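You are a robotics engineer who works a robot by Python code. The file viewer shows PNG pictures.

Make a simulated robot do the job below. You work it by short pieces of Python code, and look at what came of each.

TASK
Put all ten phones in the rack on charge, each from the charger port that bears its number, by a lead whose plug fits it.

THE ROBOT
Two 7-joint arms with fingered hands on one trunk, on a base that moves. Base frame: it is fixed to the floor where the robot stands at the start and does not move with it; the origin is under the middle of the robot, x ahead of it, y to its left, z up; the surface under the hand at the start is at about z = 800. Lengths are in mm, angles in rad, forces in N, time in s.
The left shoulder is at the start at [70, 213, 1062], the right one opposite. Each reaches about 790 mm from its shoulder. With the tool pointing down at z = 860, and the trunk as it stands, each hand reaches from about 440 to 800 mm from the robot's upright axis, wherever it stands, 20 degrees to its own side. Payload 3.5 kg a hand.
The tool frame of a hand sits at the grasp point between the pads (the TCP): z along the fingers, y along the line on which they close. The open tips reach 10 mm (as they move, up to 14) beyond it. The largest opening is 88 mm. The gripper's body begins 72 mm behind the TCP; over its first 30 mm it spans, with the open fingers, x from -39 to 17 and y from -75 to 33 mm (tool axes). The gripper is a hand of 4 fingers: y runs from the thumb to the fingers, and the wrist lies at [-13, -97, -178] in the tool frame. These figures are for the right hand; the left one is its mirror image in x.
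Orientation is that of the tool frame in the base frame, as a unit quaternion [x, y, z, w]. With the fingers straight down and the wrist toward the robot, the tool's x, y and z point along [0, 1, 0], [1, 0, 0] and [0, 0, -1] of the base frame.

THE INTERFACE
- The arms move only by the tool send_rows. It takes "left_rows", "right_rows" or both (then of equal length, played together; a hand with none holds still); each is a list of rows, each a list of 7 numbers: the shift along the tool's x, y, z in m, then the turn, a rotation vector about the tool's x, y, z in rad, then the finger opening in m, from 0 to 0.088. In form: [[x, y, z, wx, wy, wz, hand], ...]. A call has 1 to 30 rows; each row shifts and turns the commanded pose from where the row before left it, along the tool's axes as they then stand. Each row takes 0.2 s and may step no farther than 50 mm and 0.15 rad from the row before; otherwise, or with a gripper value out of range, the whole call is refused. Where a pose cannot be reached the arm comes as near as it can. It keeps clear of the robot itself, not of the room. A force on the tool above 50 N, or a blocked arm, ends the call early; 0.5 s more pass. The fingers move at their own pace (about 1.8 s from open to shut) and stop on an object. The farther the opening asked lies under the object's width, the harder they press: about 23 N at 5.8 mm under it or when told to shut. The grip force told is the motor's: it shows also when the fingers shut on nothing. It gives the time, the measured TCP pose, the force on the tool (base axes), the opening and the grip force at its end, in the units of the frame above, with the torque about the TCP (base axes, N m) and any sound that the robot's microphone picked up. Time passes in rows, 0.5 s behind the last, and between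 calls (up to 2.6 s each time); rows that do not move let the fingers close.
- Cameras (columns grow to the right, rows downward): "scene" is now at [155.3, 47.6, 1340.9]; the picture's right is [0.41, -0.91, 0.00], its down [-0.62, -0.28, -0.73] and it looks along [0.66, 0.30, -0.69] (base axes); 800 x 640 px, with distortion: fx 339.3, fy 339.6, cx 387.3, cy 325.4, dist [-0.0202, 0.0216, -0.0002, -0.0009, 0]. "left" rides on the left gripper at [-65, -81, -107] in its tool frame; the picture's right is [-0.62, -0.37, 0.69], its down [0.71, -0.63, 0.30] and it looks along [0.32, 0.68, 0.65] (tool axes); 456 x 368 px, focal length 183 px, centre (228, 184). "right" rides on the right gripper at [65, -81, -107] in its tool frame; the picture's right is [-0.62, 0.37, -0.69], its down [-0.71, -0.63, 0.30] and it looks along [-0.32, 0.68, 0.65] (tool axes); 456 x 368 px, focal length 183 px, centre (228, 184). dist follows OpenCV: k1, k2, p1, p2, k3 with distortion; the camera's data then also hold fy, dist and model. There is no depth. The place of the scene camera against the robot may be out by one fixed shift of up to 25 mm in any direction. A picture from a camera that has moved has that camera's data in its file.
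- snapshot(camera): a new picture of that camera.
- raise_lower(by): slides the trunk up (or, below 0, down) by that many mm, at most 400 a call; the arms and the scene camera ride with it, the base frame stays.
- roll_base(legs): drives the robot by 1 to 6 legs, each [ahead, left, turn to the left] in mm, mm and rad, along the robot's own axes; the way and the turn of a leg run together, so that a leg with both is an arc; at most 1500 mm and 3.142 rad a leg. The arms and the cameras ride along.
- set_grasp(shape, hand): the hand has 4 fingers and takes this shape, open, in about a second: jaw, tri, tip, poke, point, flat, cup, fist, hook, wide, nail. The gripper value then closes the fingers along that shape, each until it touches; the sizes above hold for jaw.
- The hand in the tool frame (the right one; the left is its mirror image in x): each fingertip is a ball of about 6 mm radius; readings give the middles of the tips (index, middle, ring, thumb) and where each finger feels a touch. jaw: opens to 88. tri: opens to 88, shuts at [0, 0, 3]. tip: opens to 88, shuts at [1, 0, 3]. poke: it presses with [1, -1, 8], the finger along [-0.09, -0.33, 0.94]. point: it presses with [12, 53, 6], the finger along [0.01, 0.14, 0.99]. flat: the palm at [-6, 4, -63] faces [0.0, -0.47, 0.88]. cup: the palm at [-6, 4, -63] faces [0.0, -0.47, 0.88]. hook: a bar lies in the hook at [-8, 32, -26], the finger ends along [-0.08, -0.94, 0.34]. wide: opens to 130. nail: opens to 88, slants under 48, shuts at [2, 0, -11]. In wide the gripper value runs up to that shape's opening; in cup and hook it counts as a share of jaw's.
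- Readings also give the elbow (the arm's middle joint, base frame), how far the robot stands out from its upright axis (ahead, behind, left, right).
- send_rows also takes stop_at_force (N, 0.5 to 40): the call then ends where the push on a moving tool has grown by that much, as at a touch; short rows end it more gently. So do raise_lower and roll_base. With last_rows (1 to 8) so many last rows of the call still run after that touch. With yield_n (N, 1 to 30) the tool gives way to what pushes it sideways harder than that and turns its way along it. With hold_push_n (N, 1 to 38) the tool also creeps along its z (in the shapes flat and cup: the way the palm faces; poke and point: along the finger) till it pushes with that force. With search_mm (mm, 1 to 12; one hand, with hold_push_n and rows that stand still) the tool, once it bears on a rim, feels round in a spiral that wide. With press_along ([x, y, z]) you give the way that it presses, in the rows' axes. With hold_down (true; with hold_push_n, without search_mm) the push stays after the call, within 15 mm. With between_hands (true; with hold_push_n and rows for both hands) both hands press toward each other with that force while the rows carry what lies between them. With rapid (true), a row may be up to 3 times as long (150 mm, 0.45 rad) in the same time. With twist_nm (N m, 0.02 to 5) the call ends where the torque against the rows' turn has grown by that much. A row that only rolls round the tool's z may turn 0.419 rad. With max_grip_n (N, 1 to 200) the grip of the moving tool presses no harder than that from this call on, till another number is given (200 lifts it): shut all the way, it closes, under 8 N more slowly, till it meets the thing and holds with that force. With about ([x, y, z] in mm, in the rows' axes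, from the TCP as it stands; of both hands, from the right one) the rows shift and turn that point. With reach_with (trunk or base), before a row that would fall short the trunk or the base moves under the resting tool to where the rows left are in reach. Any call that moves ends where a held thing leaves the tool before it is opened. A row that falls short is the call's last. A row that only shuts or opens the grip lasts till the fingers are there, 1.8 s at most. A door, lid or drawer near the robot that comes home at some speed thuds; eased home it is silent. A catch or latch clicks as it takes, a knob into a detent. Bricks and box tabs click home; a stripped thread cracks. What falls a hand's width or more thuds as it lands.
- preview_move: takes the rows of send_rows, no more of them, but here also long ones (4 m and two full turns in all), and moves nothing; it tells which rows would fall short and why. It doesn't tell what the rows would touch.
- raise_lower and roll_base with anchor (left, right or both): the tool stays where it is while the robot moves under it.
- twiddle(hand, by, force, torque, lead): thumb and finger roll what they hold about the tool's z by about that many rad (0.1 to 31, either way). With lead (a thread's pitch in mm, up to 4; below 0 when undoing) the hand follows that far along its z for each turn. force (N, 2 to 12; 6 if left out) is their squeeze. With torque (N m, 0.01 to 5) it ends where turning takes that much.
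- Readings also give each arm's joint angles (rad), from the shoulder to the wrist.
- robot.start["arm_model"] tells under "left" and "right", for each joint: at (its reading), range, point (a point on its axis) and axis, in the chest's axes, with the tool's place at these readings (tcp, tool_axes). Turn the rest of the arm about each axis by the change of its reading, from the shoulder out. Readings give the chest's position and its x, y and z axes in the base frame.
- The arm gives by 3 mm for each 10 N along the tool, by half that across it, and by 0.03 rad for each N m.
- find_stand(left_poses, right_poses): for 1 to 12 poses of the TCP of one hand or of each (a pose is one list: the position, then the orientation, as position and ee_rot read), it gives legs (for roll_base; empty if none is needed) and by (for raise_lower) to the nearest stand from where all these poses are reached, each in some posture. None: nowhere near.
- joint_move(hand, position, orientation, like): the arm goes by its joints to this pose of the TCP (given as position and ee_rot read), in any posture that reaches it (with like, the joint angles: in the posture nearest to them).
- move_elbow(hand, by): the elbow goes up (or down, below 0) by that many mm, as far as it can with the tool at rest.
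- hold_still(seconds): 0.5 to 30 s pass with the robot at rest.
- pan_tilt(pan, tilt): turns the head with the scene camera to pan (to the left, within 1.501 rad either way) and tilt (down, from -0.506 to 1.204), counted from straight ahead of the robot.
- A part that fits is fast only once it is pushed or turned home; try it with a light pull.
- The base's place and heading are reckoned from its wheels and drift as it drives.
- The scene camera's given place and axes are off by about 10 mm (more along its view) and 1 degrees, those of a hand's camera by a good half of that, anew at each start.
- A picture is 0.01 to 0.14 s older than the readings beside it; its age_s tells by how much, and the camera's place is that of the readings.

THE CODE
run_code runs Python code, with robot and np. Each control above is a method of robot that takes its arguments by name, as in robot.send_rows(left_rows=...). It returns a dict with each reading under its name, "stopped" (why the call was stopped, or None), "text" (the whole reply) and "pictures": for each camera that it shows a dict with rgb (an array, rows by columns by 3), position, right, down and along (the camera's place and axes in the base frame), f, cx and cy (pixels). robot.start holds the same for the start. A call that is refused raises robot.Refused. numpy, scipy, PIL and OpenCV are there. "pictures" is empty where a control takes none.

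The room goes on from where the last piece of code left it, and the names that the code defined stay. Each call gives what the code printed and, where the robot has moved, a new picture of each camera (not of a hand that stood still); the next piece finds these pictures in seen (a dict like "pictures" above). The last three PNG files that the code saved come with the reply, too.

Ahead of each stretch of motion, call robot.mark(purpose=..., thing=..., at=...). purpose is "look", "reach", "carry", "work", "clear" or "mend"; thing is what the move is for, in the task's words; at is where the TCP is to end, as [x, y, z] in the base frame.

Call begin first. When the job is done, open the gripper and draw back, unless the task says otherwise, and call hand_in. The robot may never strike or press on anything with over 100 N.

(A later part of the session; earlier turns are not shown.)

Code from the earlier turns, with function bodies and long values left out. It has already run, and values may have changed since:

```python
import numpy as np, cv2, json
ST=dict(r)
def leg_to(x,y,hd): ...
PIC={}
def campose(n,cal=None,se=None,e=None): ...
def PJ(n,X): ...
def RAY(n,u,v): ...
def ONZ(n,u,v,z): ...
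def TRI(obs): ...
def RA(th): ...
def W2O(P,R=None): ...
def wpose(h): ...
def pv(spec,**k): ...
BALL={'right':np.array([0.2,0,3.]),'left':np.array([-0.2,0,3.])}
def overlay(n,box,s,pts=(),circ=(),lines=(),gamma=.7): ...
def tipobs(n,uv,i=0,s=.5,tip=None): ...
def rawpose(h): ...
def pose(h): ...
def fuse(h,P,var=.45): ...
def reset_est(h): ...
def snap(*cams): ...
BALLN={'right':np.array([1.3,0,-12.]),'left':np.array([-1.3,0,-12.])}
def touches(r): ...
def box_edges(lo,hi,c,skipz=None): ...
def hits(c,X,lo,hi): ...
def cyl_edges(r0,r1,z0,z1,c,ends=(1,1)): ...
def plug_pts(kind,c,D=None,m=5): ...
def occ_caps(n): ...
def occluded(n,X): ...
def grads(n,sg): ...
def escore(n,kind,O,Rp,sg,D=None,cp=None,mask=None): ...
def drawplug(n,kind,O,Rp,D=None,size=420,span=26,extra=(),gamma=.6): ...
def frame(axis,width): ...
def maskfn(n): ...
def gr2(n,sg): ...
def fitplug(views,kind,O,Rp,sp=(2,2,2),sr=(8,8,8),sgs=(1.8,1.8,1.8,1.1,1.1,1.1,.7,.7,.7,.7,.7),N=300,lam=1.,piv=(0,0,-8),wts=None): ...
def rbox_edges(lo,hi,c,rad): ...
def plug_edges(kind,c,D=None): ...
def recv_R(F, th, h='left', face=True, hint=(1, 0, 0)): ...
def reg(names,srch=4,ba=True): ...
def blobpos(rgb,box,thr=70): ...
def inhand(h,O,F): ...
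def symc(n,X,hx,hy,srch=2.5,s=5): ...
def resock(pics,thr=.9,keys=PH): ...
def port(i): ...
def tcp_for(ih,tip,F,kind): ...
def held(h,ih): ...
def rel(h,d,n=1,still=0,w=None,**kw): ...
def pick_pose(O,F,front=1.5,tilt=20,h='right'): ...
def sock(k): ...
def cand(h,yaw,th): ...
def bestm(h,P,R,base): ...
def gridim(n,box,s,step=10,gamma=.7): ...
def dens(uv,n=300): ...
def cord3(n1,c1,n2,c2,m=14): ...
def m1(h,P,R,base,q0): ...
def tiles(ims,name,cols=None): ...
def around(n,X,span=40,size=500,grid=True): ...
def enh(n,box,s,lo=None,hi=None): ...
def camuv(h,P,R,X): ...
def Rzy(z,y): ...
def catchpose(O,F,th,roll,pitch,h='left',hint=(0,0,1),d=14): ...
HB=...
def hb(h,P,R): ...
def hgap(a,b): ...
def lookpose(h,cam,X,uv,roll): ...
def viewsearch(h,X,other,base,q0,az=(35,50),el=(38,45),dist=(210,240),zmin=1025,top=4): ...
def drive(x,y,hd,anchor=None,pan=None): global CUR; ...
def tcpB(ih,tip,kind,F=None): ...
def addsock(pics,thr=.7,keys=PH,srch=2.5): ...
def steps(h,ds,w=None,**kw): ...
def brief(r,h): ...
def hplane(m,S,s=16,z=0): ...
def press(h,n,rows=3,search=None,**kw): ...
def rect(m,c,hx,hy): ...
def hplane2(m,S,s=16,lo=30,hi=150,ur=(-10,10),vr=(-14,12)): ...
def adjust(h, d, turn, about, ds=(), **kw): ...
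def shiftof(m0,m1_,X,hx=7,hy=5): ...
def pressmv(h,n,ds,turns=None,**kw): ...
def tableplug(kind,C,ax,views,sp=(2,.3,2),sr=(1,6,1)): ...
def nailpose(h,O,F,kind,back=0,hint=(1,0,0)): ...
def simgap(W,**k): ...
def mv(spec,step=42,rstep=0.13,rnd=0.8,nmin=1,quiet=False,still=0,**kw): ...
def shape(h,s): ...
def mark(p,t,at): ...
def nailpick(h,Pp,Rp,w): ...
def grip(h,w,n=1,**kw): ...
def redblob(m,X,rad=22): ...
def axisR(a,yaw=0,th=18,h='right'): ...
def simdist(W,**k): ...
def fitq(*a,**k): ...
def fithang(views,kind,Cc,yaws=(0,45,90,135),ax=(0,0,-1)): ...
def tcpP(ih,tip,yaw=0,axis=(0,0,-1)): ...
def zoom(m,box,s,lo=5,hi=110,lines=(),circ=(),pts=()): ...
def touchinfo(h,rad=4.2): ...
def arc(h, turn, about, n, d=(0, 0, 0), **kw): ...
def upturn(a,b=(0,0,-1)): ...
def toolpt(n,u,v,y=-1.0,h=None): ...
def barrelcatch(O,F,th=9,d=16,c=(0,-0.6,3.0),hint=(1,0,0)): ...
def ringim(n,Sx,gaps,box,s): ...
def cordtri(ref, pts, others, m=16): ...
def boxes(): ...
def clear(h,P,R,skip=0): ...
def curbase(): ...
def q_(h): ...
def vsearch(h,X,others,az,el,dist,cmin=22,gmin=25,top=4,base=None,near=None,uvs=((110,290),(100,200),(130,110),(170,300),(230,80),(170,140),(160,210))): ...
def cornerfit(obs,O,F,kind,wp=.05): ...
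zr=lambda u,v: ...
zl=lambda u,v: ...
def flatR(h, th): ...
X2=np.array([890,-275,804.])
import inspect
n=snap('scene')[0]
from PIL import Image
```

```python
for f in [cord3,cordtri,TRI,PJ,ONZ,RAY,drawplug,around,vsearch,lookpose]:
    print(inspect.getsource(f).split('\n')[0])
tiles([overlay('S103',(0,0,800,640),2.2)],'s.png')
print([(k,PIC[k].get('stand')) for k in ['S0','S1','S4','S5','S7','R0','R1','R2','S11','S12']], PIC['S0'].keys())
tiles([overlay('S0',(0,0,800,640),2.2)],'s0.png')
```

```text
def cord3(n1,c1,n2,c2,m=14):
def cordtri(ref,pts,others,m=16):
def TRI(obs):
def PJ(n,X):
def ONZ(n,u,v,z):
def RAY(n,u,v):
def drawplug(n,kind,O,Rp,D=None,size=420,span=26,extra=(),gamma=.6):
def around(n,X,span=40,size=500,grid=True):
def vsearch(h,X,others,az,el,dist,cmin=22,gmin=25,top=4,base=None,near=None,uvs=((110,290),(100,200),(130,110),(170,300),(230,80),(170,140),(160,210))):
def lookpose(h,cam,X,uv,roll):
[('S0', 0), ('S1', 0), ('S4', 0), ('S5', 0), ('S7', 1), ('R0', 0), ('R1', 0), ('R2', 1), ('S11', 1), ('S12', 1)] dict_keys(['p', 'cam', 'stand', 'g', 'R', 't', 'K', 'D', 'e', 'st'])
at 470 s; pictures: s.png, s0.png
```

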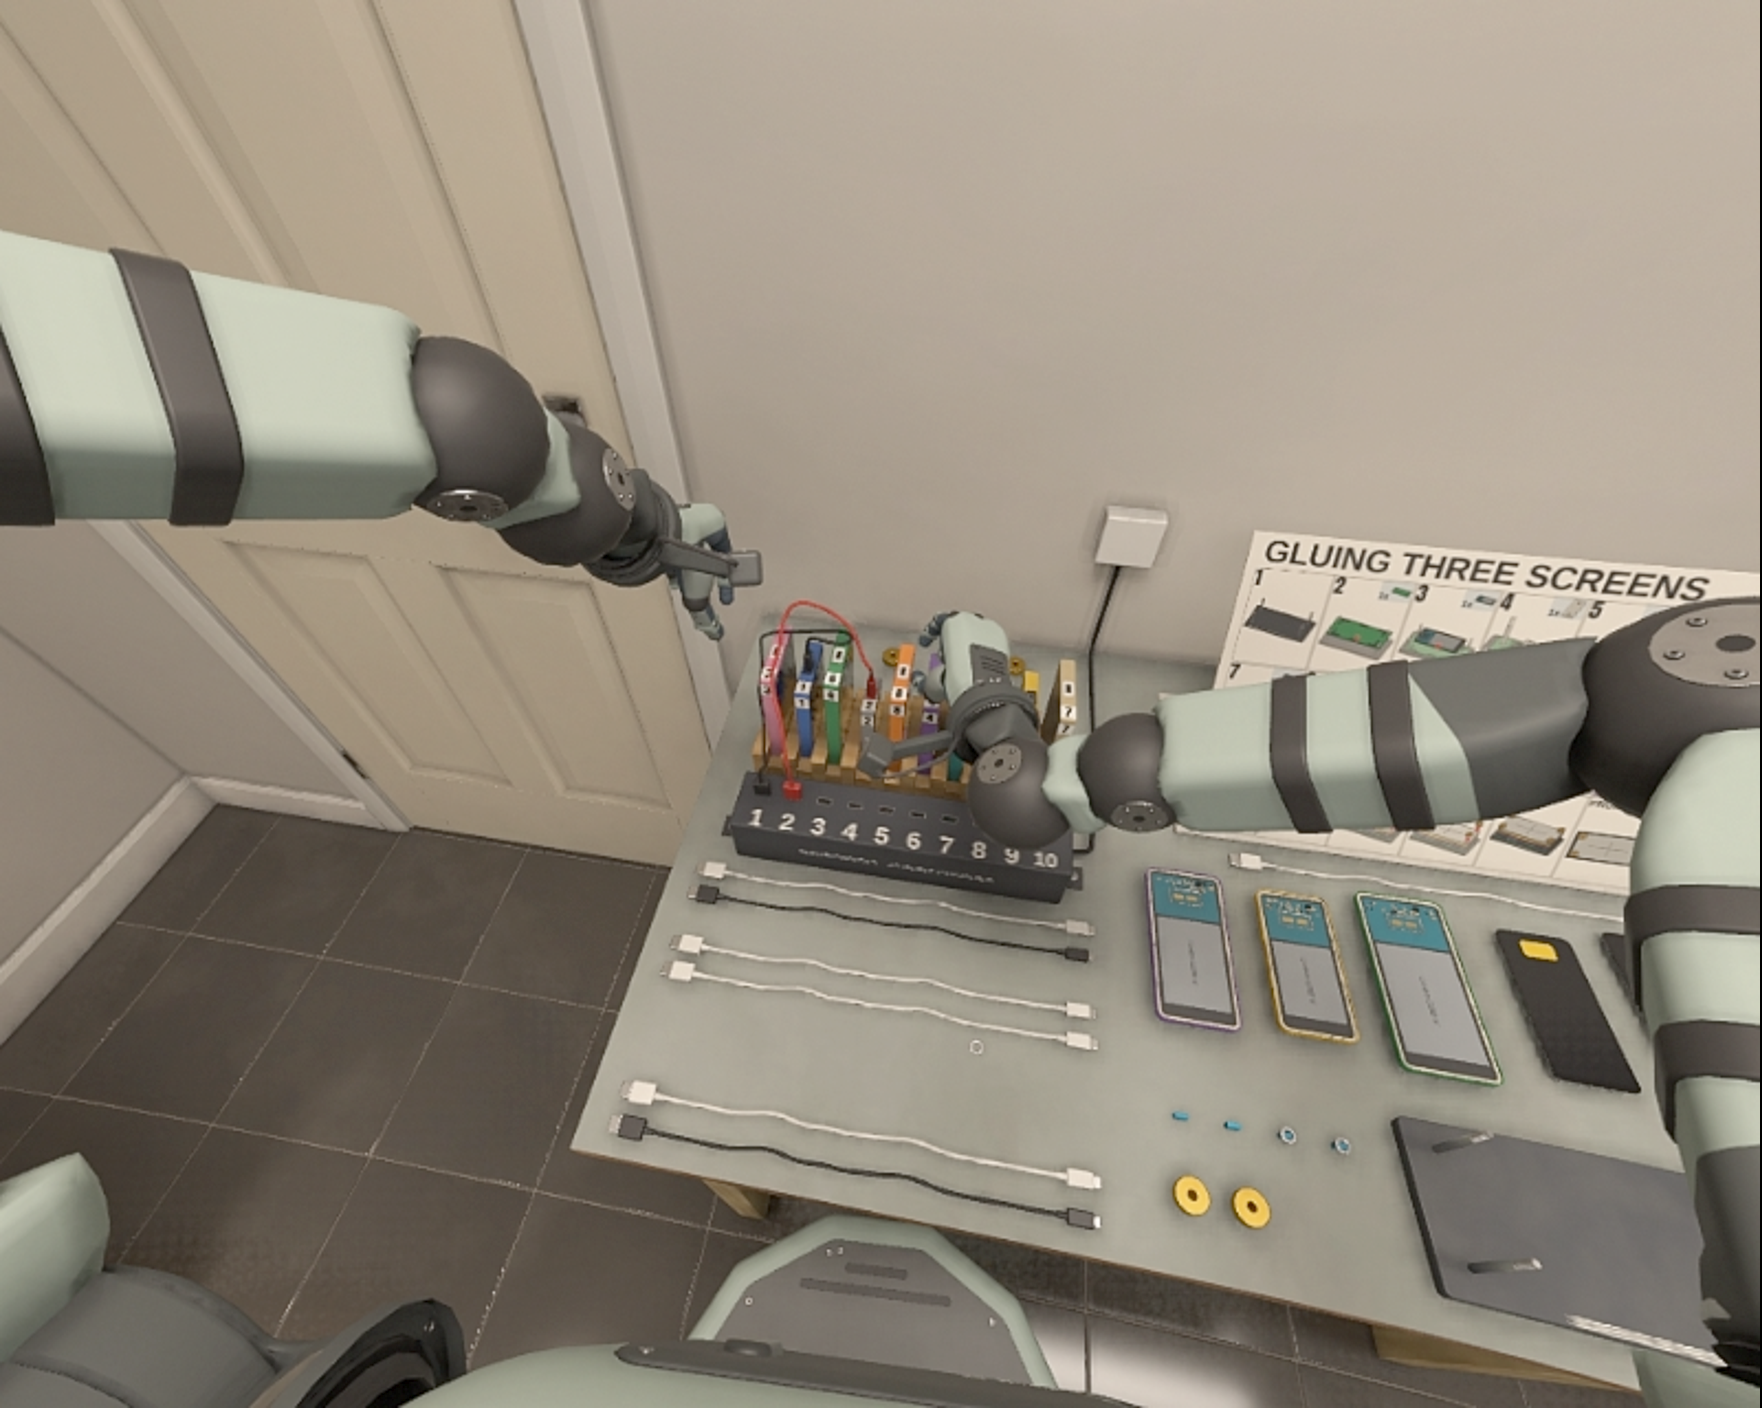

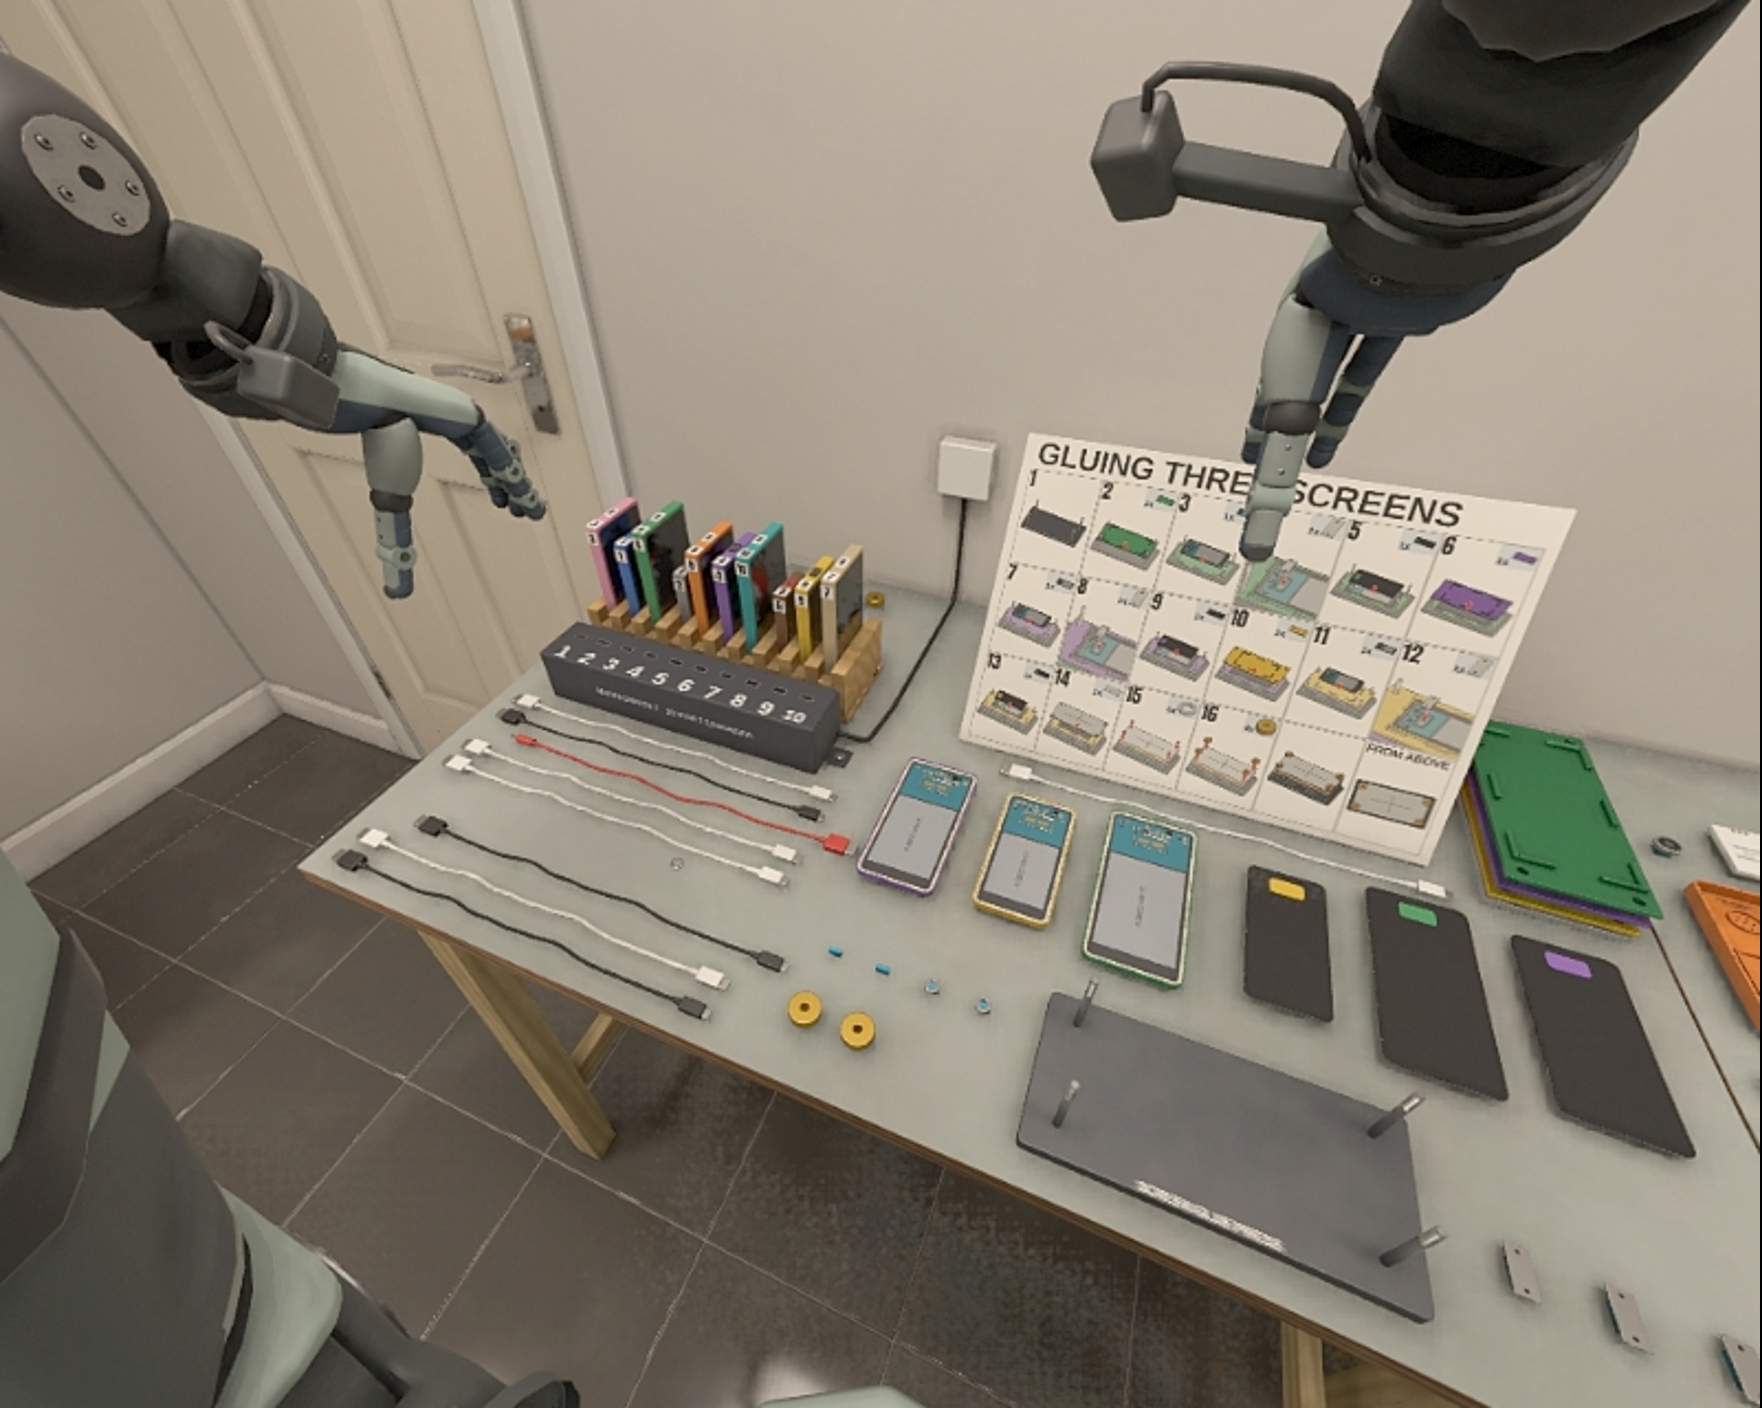

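```python
X=np.array([887,82,804.]);c=[]
for n in PIC:
    R,t=campose(n);v=(X-t)@R
    if v[2]>0:
        uv=PJ(n,X);H,W=PIC[n]['p']['rgb'].shape[:2]
        if 0<uv[0]<W and 0<uv[1]<H and t[0]>560: c.append((round(np.linalg.norm(X-t)),n,uv.round().tolist(),t.round().tolist()))
c.sort();print(c[:14])
tiles([overlay(k[1],(0,0,456,368),2,pts=[X,np.array([890,-268,804.])]) for k in [c[0],c[3],c[7],c[12]]],'a.png',2)
```

```text
[(587, 'R120', [342.0, 300.0], [601.0, 528.0, 1057.0]), (589, 'R122', [329.0, 277.0], [593.0, 530.0, 1047.0]), (591, 'R116', [333.0, 266.0], [585.0, 530.0, 1043.0]), (592, 'R121', [329.0, 277.0], [591.0, 533.0, 1047.0]), (593, 'R114', [332.0, 267.0], [586.0, 531.0, 1047.0]), (593, 'R115', [332.0, 267.0], [586.0, 531.0, 1047.0]), (593, 'R145', [338.0, 282.0], [605.0, 541.0, 1053.0]), (593, 'R146', [338.0, 282.0], [605.0, 541.0, 1053.0]), (594, 'R117', [334.0, 266.0], [585.0, 533.0, 1043.0]), (595, 'R113', [330.0, 268.0], [587.0, 531.0, 1054.0]), (595, 'R138', [340.0, 283.0], [603.0, 543.0, 1050.0]), (595, 'R150', [336.0, 282.0], [604.0, 540.0, 1058.0]), (596, 'R151', [336.0, 282.0], [603.0, 540.0, 1060.0]), (597, 'R136', [336.0, 282.0], [604.0, 541.0, 1061.0])]
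at 470 s; pictures: a.png
```

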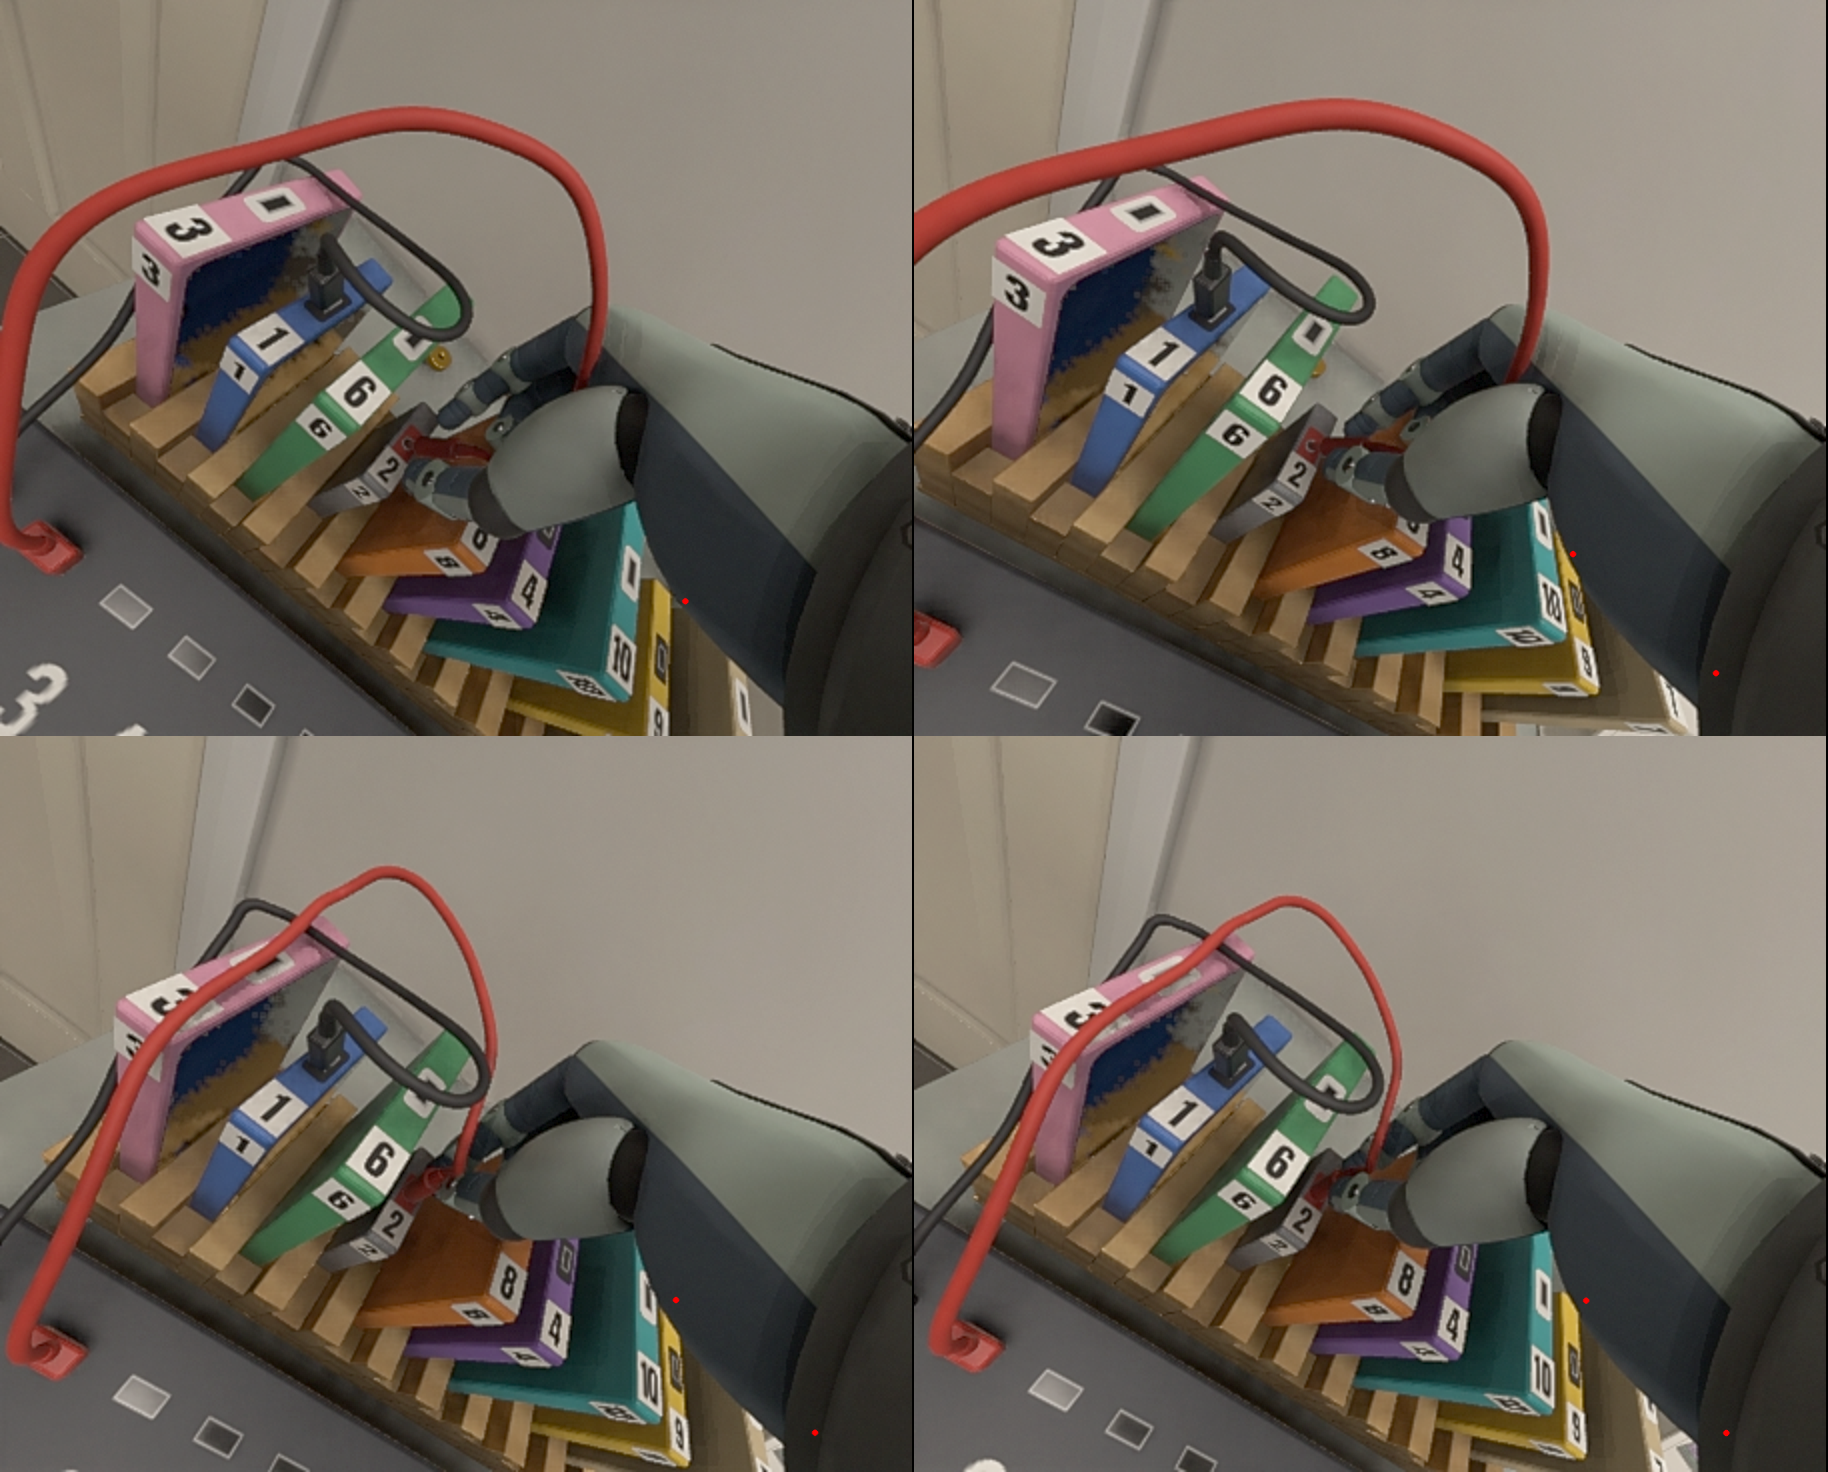

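```python
c=[]
for n in PIC:
    R,t=campose(n);v=(X-t)@R
    if v[2]>0:
        uv=PJ(n,X);im=PIC[n]['p']['rgb'].astype(int);H,W=im.shape[:2]
        if 8<uv[0]<W-8 and 8<uv[1]<H-8:
            u,v_=int(uv[0]),int(uv[1]);p=im[v_-5:v_+6,u-5:u+6];red=((p[...,0]>1.6*p[...,1])&(p[...,0]>1.6*p[...,2])&(p[...,0]>50)).sum()
            if red>3: c.append((round(np.linalg.norm(X-t)),n,int(red),uv.round().tolist(),t.round().tolist()))
c.sort();print(c)
ims=[]
for k in c[:4]:
    u,v=k[3];ims.append(overlay(k[1],(u-70,v-90,u+70,v+50),6,pts=[np.array([890,-268,804.])]))
tiles(ims,'a.png',2)
```

```text
[(602, 'R101', 20, [320.0, 281.0], [600.0, 550.0, 1051.0]), (602, 'R108', 11, [320.0, 277.0], [601.0, 551.0, 1049.0]), (604, 'R106', 34, [319.0, 280.0], [607.0, 553.0, 1059.0]), (605, 'R100', 38, [318.0, 282.0], [601.0, 551.0, 1058.0]), (605, 'R107', 22, [320.0, 278.0], [602.0, 553.0, 1056.0]), (605, 'R109', 37, [318.0, 277.0], [603.0, 553.0, 1058.0]), (607, 'R105', 31, [316.0, 279.0], [607.0, 553.0, 1066.0]), (609, 'R110', 28, [319.0, 278.0], [603.0, 557.0, 1058.0]), (611, 'R50', 42, [405.0, 133.0], [451.0, 386.0, 1106.0]), (611, 'R51', 42, [405.0, 133.0], [451.0, 386.0, 1106.0]), (611, 'R52', 42, [405.0, 133.0], [451.0, 386.0, 1106.0]), (611, 'R53', 43, [405.0, 133.0], [451.0, 386.0, 1106.0]), (617, 'R152', 25, [302.0, 267.0], [576.0, 501.0, 1133.0]), (618, 'R126', 28, [281.0, 304.0], [596.0, 553.0, 1080.0]), (634, 'R99', 24, [298.0, 283.0], [586.0, 542.0, 1121.0]), (643, 'R112', 30, [301.0, 284.0], [613.0, 572.0, 1118.0]), (649, 'L44', 40, [393.0, 139.0], [600.0, 572.0, 1120.0]), (649, 'L45', 40, [393.0, 139.0], [600.0, 572.0, 1120.0]), (649, 'L46', 41, [393.0, 139.0], [600.0, 572.0, 1120.0]), (653, 'R111', 32, [308.0, 285.0], [606.0, 588.0, 1105.0]), (706, 'L122', 14, [306.0, 167.0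], [512.0, 553.0, 1174.0]), (706, 'L123', 15, [306.0, 167.0], [512.0, 553.0, 1174.0]), (706, 'L124', 14, [306.0, 167.0], [512.0, 553.0, 1174.0]), (741, 'L79', 23, [333.0, 53.0], [384.0, 542.0, 1094.0]), (755, 'L18', 5, [186.0, 94.0], [360.0, 564.0, 1047.0]), (758, 'L78', 7, [241.0, 213.0], [363.0, 596.0, 996.0]), (869, 'L74', 4, [181.0, 180.0], [391.0, 536.0, 1355.0]), (869, 'L75', 5, [181.0, 180.0], [391.0, 536.0, 1355.0]), (870, 'L76', 4, [181.0, 180.0], [391.0, 536.0, 1355.0])]
at 470 s; pictures: a.png
```

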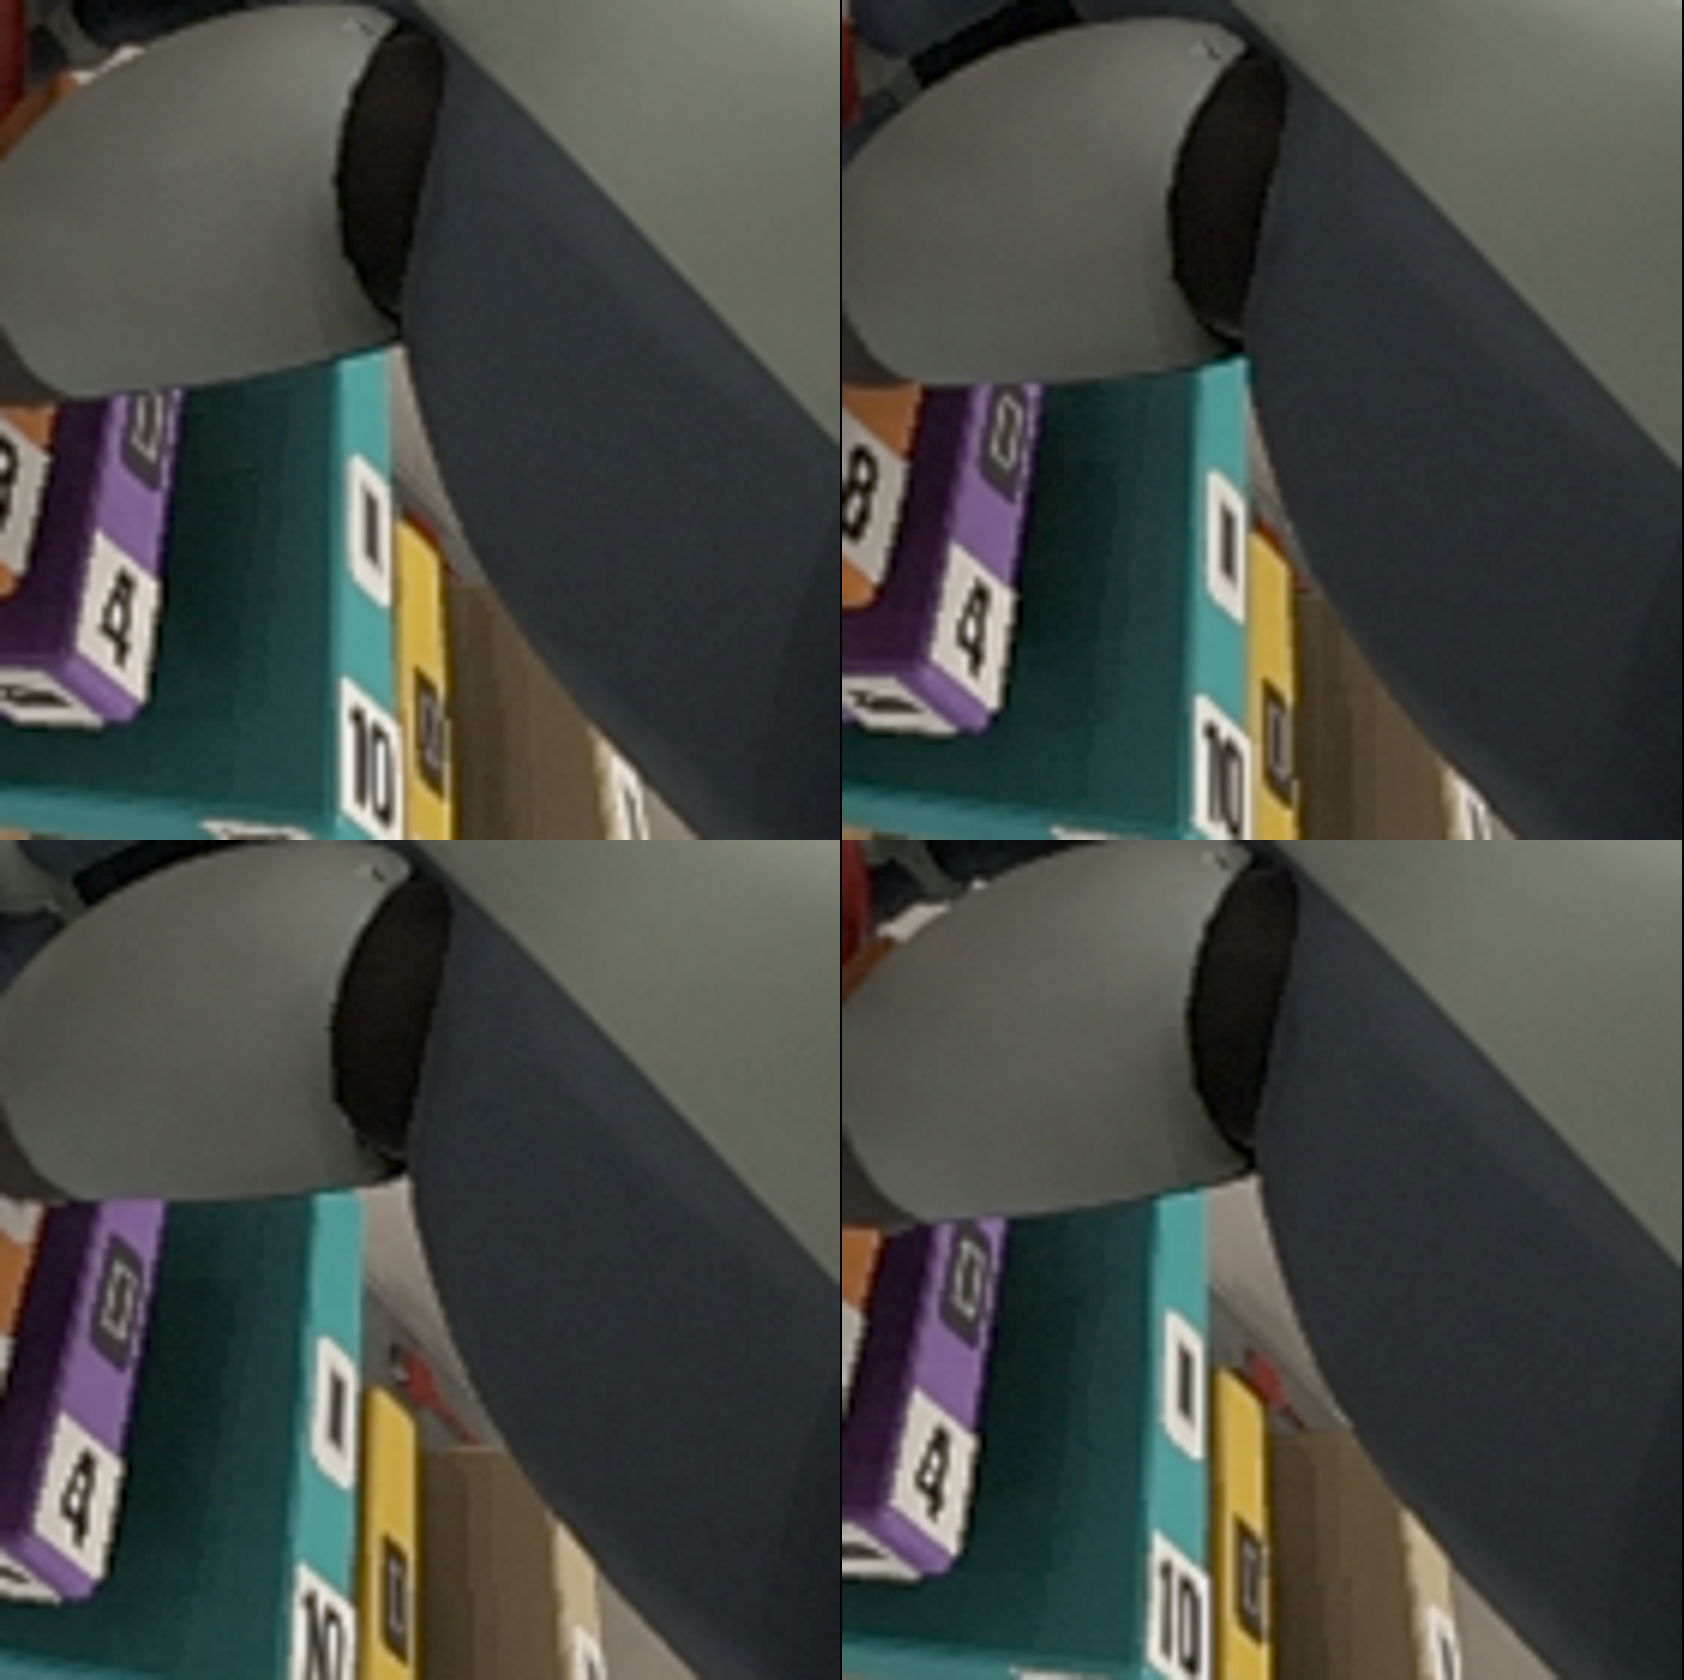

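```python
ims=[overlay('L44',(340,40,456,220),7,pts=[np.array([890,-268,804.])]),overlay('R50',(340,30,456,210),7,pts=[np.array([890,-268,804.])])]
tiles(ims,'a.png',2)
print(HB)
print(ST)
```

```text
[[   0.    0.    0.   12.]
 [   6.   33.  -24.   11.]
 [ -14.   20.  -30.   16.]
 [  -9.   22.  -66.   28.]
 [   5.  -24.  -40.   18.]
 [ -10.  -20.  -95.   42.]
 [ -13.  -55. -125.   45.]
 [ -13.  -97. -178.   48.]
 [  65.  -81. -107.   26.]]
{'stopped': None, 'text': "t: 469.9\nleft_position: [608.3, 601.1, 1082.2]\nleft_ee_rot: [0.675, 0.735, -0.02, 0.055]\nleft_contact_force: [0.8, -0.4, -0.4]\nleft_wrist_torque: [0.01, 0.0, 0.02]\nleft_width: 23.8\nleft_grip_force: 0.1\nleft_shape: tip\nleft_fingertips: [[1.1, 16.9, 3.5], [6.6, -3.1, -40.6], [20.6, -5.8, -47.0], [0.0, -18.3, 3.3]]\nleft_joint angles: [2.503, 0.487, 0.613, 1.95, 0.616, 0.058, -0.201]\nleft_elbow: [292.1, 749.0, 1409.9]\nright_position: [664.1, 450.8, 1002.4]\nright_ee_rot: [0.632, 0.68, 0.369, 0.045]\nright_contact_force: [-0.2, 0.3, -0.5]\nright_wrist_torque: [0.0, -0.03, -0.01]\nright_width: 19.3\nright_grip_force: 0.1\nright_shape: tip\nright_fingertips: [[0.7, 15.9, 4.2], [-6.9, -3.8, -39.9], [-20.3, -5.8, -46.5], [-0.6, -17.3, 1.1]]\nright_joint angles: [1.752, 0.372, 0.909, 1.883, -0.012, 1.157, -0.583]\nright_elbow: [457.3, 124.9, 1243.1]\nleft joints allow a turn about the tool's z of: [4.189, -1.745]\ntrunk travel left (down, up): [-772.0, 68.0]\nrobot x, y, heading: [79.6, 388.0, 0.103]\nstands out: [613.0, 265.0, 410.0, 368.0]\nchest position: [82.3, 388.4, 1208.6]\nchest axes: [[0.9951, 0.0989, -0.0033], [-0.0989, 0.9951, -0.0004], [0.0033, 0.0008, 1.0]]\nhead pan, tilt: [0.101, 0.899]", 't': 469.9, 'left_position': [608.3, 601.1, 1082.2], 'left_ee_rot': [0.675, 0.735, -0.02, 0.055], 'left_contact_force':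 [0.8, -0.4, -0.4], 'left_wrist_torque': [0.01, 0.0, 0.02], 'left_width': 23.8, 'left_grip_force': 0.1, 'left_shape': 'tip', 'left_fingertips': [[1.1, 16.9, 3.5], [6.6, -3.1, -40.6], [20.6, -5.8, -47.0], [0.0, -18.3, 3.3]], 'left_joint angles': [2.503, 0.487, 0.613, 1.95, 0.616, 0.058, -0.201], 'left_elbow': [292.1, 749.0, 1409.9], 'right_position': [664.1, 450.8, 1002.4], 'right_ee_rot': [0.632, 0.68, 0.369, 0.045], 'right_contact_force': [-0.2, 0.3, -0.5], 'right_wrist_torque': [0.0, -0.03, -0.01], 'right_width': 19.3, 'right_grip_force': 0.1, 'right_shape': 'tip', 'right_fingertips': [[0.7, 15.9, 4.2], [-6.9, -3.8, -39.9], [-20.3, -5.8, -46.5], [-0.6, -17.3, 1.1]], 'right_joint angles': [1.752, 0.372, 0.909, 1.883, -0.012, 1.157, -0.583], 'right_elbow': [457.3, 124.9, 1243.1], 'trunk travel left (down, up)': [-772.0, 68.0], 'robot x, y, heading': [79.6, 388.0, 0.103], 'stands out': [613.0, 265.0, 410.0, 368.0], 'chest position': [82.3, 388.4, 1208.6], 'chest axes': [[0.9951, 0.0989, -0.0033], [-0.0989, 0.9951, -0.0004], [0.0033, 0.0008, 1.0]], 'head pan, tilt': [0.101, 0.899], 'pictures': {}, "right joints allow a turn about the tool's z of": [1.92, -2.967], 'cut short': 'leg 1', "left joints allow a turn about the tool's z of": [4.189, -1.745], 'taken': '', 'right_touch': [[1.5, 3.4, 4.5], None, None, [0.6, -3.8, 4.1]], 'stopped in row 6 (right hand)': "the force on the tool changed by as much as was asked; the commanded pose now lies on the row's line, as far along as the tool got", 'left_mean force': [0.01, 0.05, -0.6], 'right_mean force': [-0.05, -0.04, -0.13], 'stopped in row 3 (right hand)': 'the held thing left the tool; the commanded pose is now the measured one', 'left_touch': [[-1.6, 2.1, 2.6], None, None, [-0.3, -3.4, 3.1]], 'stopped in row 8 (left hand)':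 "the force on the tool changed by as much as was asked; the commanded pose now lies on the row's line, as far along as the tool got", 'the left tool went since the first touch': [1.7, 3.4, -4.8], 'heard': 'snap', 'stopped in row 14 (left hand)': 'the held thing left the tool; the commanded pose is now the measured one', 'stopped in row 4 (right hand)': "the force on the tool changed by as much as was asked; the commanded pose now lies on the row's line, as far along as the tool got", 'stopped in row 6 (left hand)': "the force on the tool changed by as much as was asked; the commanded pose now lies on the row's line, as far along as the tool got", 'stopped in row 8 (right hand)': "the force on the tool changed by as much as was asked; the commanded pose now lies on the row's line, as far along as the tool got"}
at 470 s; pictures: a.png
```

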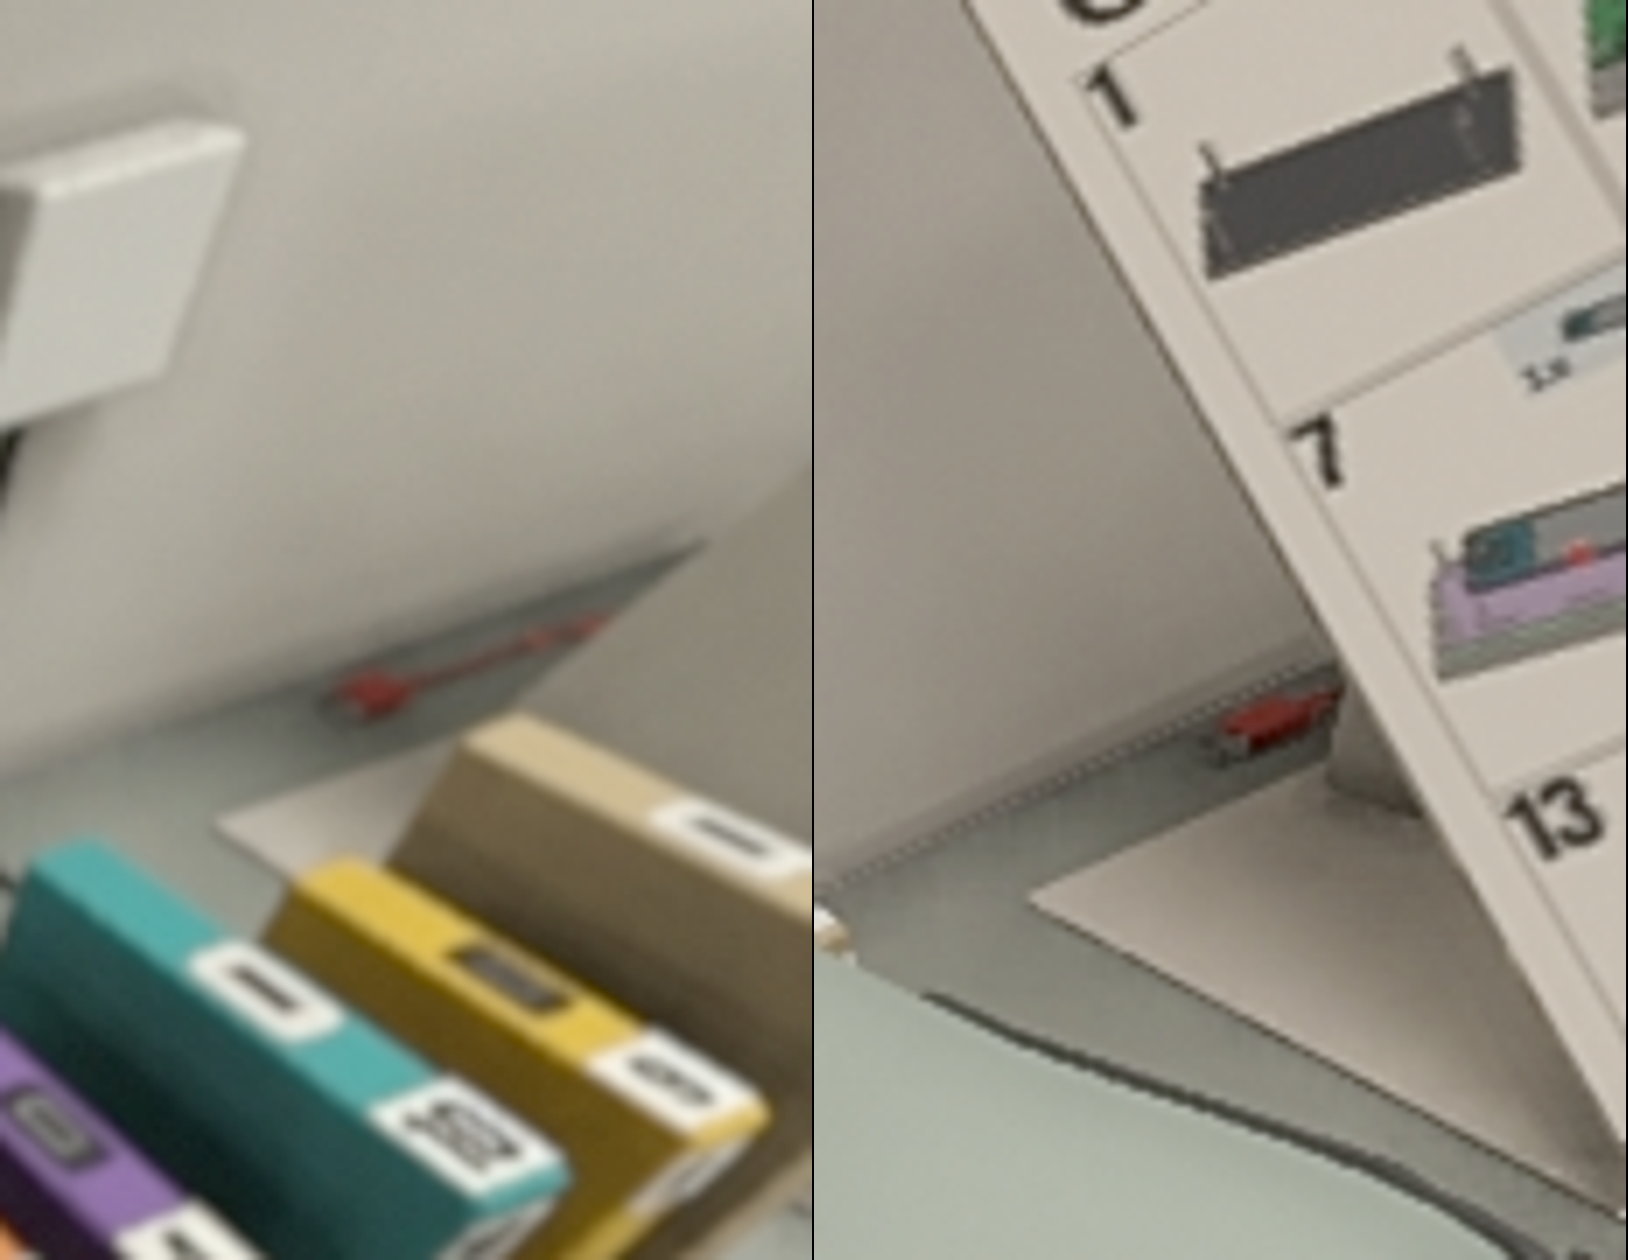

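```python
import linecache
ks=sorted([k for k in linecache.cache if k.startswith('code')],key=lambda k:int(k[4:]))
print(len(ks),ks[0],ks[-1])
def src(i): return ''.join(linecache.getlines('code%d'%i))
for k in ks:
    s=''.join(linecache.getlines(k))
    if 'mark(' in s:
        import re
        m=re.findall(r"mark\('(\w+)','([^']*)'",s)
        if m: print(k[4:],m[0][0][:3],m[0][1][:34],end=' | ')
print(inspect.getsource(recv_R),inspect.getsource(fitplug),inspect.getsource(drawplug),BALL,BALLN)
```

```text
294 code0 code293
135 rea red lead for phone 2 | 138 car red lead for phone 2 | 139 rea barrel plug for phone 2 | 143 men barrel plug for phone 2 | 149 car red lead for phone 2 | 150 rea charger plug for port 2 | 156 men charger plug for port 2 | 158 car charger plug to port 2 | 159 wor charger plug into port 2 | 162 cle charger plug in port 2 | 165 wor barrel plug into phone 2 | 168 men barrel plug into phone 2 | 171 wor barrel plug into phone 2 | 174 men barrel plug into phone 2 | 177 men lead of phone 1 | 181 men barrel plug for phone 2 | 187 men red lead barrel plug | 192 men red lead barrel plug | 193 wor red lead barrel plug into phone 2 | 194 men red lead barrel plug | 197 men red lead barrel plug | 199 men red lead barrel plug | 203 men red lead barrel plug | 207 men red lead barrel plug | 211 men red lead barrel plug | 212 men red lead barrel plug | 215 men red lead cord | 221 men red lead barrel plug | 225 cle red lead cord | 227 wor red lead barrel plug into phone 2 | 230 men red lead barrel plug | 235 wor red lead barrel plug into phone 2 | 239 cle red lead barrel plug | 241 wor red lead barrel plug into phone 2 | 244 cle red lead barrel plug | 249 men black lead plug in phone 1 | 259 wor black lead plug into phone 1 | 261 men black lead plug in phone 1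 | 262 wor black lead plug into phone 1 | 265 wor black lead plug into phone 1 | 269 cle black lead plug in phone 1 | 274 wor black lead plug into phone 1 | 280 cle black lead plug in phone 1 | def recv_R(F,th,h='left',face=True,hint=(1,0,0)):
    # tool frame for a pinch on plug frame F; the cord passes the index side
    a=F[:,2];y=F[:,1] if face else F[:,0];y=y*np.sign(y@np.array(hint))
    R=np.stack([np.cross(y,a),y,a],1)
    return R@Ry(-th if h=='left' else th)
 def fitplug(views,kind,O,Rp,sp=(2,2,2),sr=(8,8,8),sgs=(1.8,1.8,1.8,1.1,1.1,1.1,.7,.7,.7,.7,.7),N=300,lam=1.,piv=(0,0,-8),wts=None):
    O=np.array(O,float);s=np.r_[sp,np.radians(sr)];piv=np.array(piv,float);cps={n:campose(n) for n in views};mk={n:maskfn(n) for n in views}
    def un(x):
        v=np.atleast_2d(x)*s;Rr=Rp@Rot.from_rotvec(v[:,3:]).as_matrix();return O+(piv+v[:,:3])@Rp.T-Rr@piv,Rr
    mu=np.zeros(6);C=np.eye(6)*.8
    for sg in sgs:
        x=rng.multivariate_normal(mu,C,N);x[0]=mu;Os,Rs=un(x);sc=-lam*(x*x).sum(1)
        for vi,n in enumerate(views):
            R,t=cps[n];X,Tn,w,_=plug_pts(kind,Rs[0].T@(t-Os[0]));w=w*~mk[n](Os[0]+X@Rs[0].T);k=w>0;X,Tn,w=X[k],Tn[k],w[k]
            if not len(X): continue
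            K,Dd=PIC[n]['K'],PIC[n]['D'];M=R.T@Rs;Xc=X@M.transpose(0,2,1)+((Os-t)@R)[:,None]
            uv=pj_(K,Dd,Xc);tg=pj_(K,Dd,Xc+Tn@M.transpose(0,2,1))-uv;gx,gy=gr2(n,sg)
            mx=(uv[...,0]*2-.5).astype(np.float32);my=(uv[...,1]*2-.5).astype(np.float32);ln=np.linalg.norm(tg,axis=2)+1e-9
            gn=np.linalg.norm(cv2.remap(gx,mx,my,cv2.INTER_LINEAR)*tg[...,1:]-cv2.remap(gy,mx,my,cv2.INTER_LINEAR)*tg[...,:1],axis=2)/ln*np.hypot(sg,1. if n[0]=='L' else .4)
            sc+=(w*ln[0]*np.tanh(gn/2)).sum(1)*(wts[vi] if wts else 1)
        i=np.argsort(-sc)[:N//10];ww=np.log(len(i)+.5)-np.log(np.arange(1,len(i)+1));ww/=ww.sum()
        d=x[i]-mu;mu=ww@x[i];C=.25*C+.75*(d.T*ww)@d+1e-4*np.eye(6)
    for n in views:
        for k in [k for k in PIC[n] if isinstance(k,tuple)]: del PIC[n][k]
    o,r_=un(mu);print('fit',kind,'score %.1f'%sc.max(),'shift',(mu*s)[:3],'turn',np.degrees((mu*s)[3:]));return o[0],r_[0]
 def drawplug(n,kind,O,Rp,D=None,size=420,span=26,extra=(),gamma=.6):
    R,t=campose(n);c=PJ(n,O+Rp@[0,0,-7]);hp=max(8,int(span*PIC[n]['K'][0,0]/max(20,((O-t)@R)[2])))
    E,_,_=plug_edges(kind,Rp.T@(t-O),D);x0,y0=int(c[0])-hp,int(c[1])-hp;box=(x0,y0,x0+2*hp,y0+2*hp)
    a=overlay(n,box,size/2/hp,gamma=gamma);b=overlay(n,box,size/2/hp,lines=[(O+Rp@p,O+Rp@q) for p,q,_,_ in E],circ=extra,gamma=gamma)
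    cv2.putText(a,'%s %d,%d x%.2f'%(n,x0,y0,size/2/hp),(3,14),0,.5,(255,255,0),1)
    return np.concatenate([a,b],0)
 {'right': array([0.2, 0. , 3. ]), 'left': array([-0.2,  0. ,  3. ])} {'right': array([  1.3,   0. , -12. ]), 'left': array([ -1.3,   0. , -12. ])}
at 470 s; pictures: none, as the robot has not moved
```

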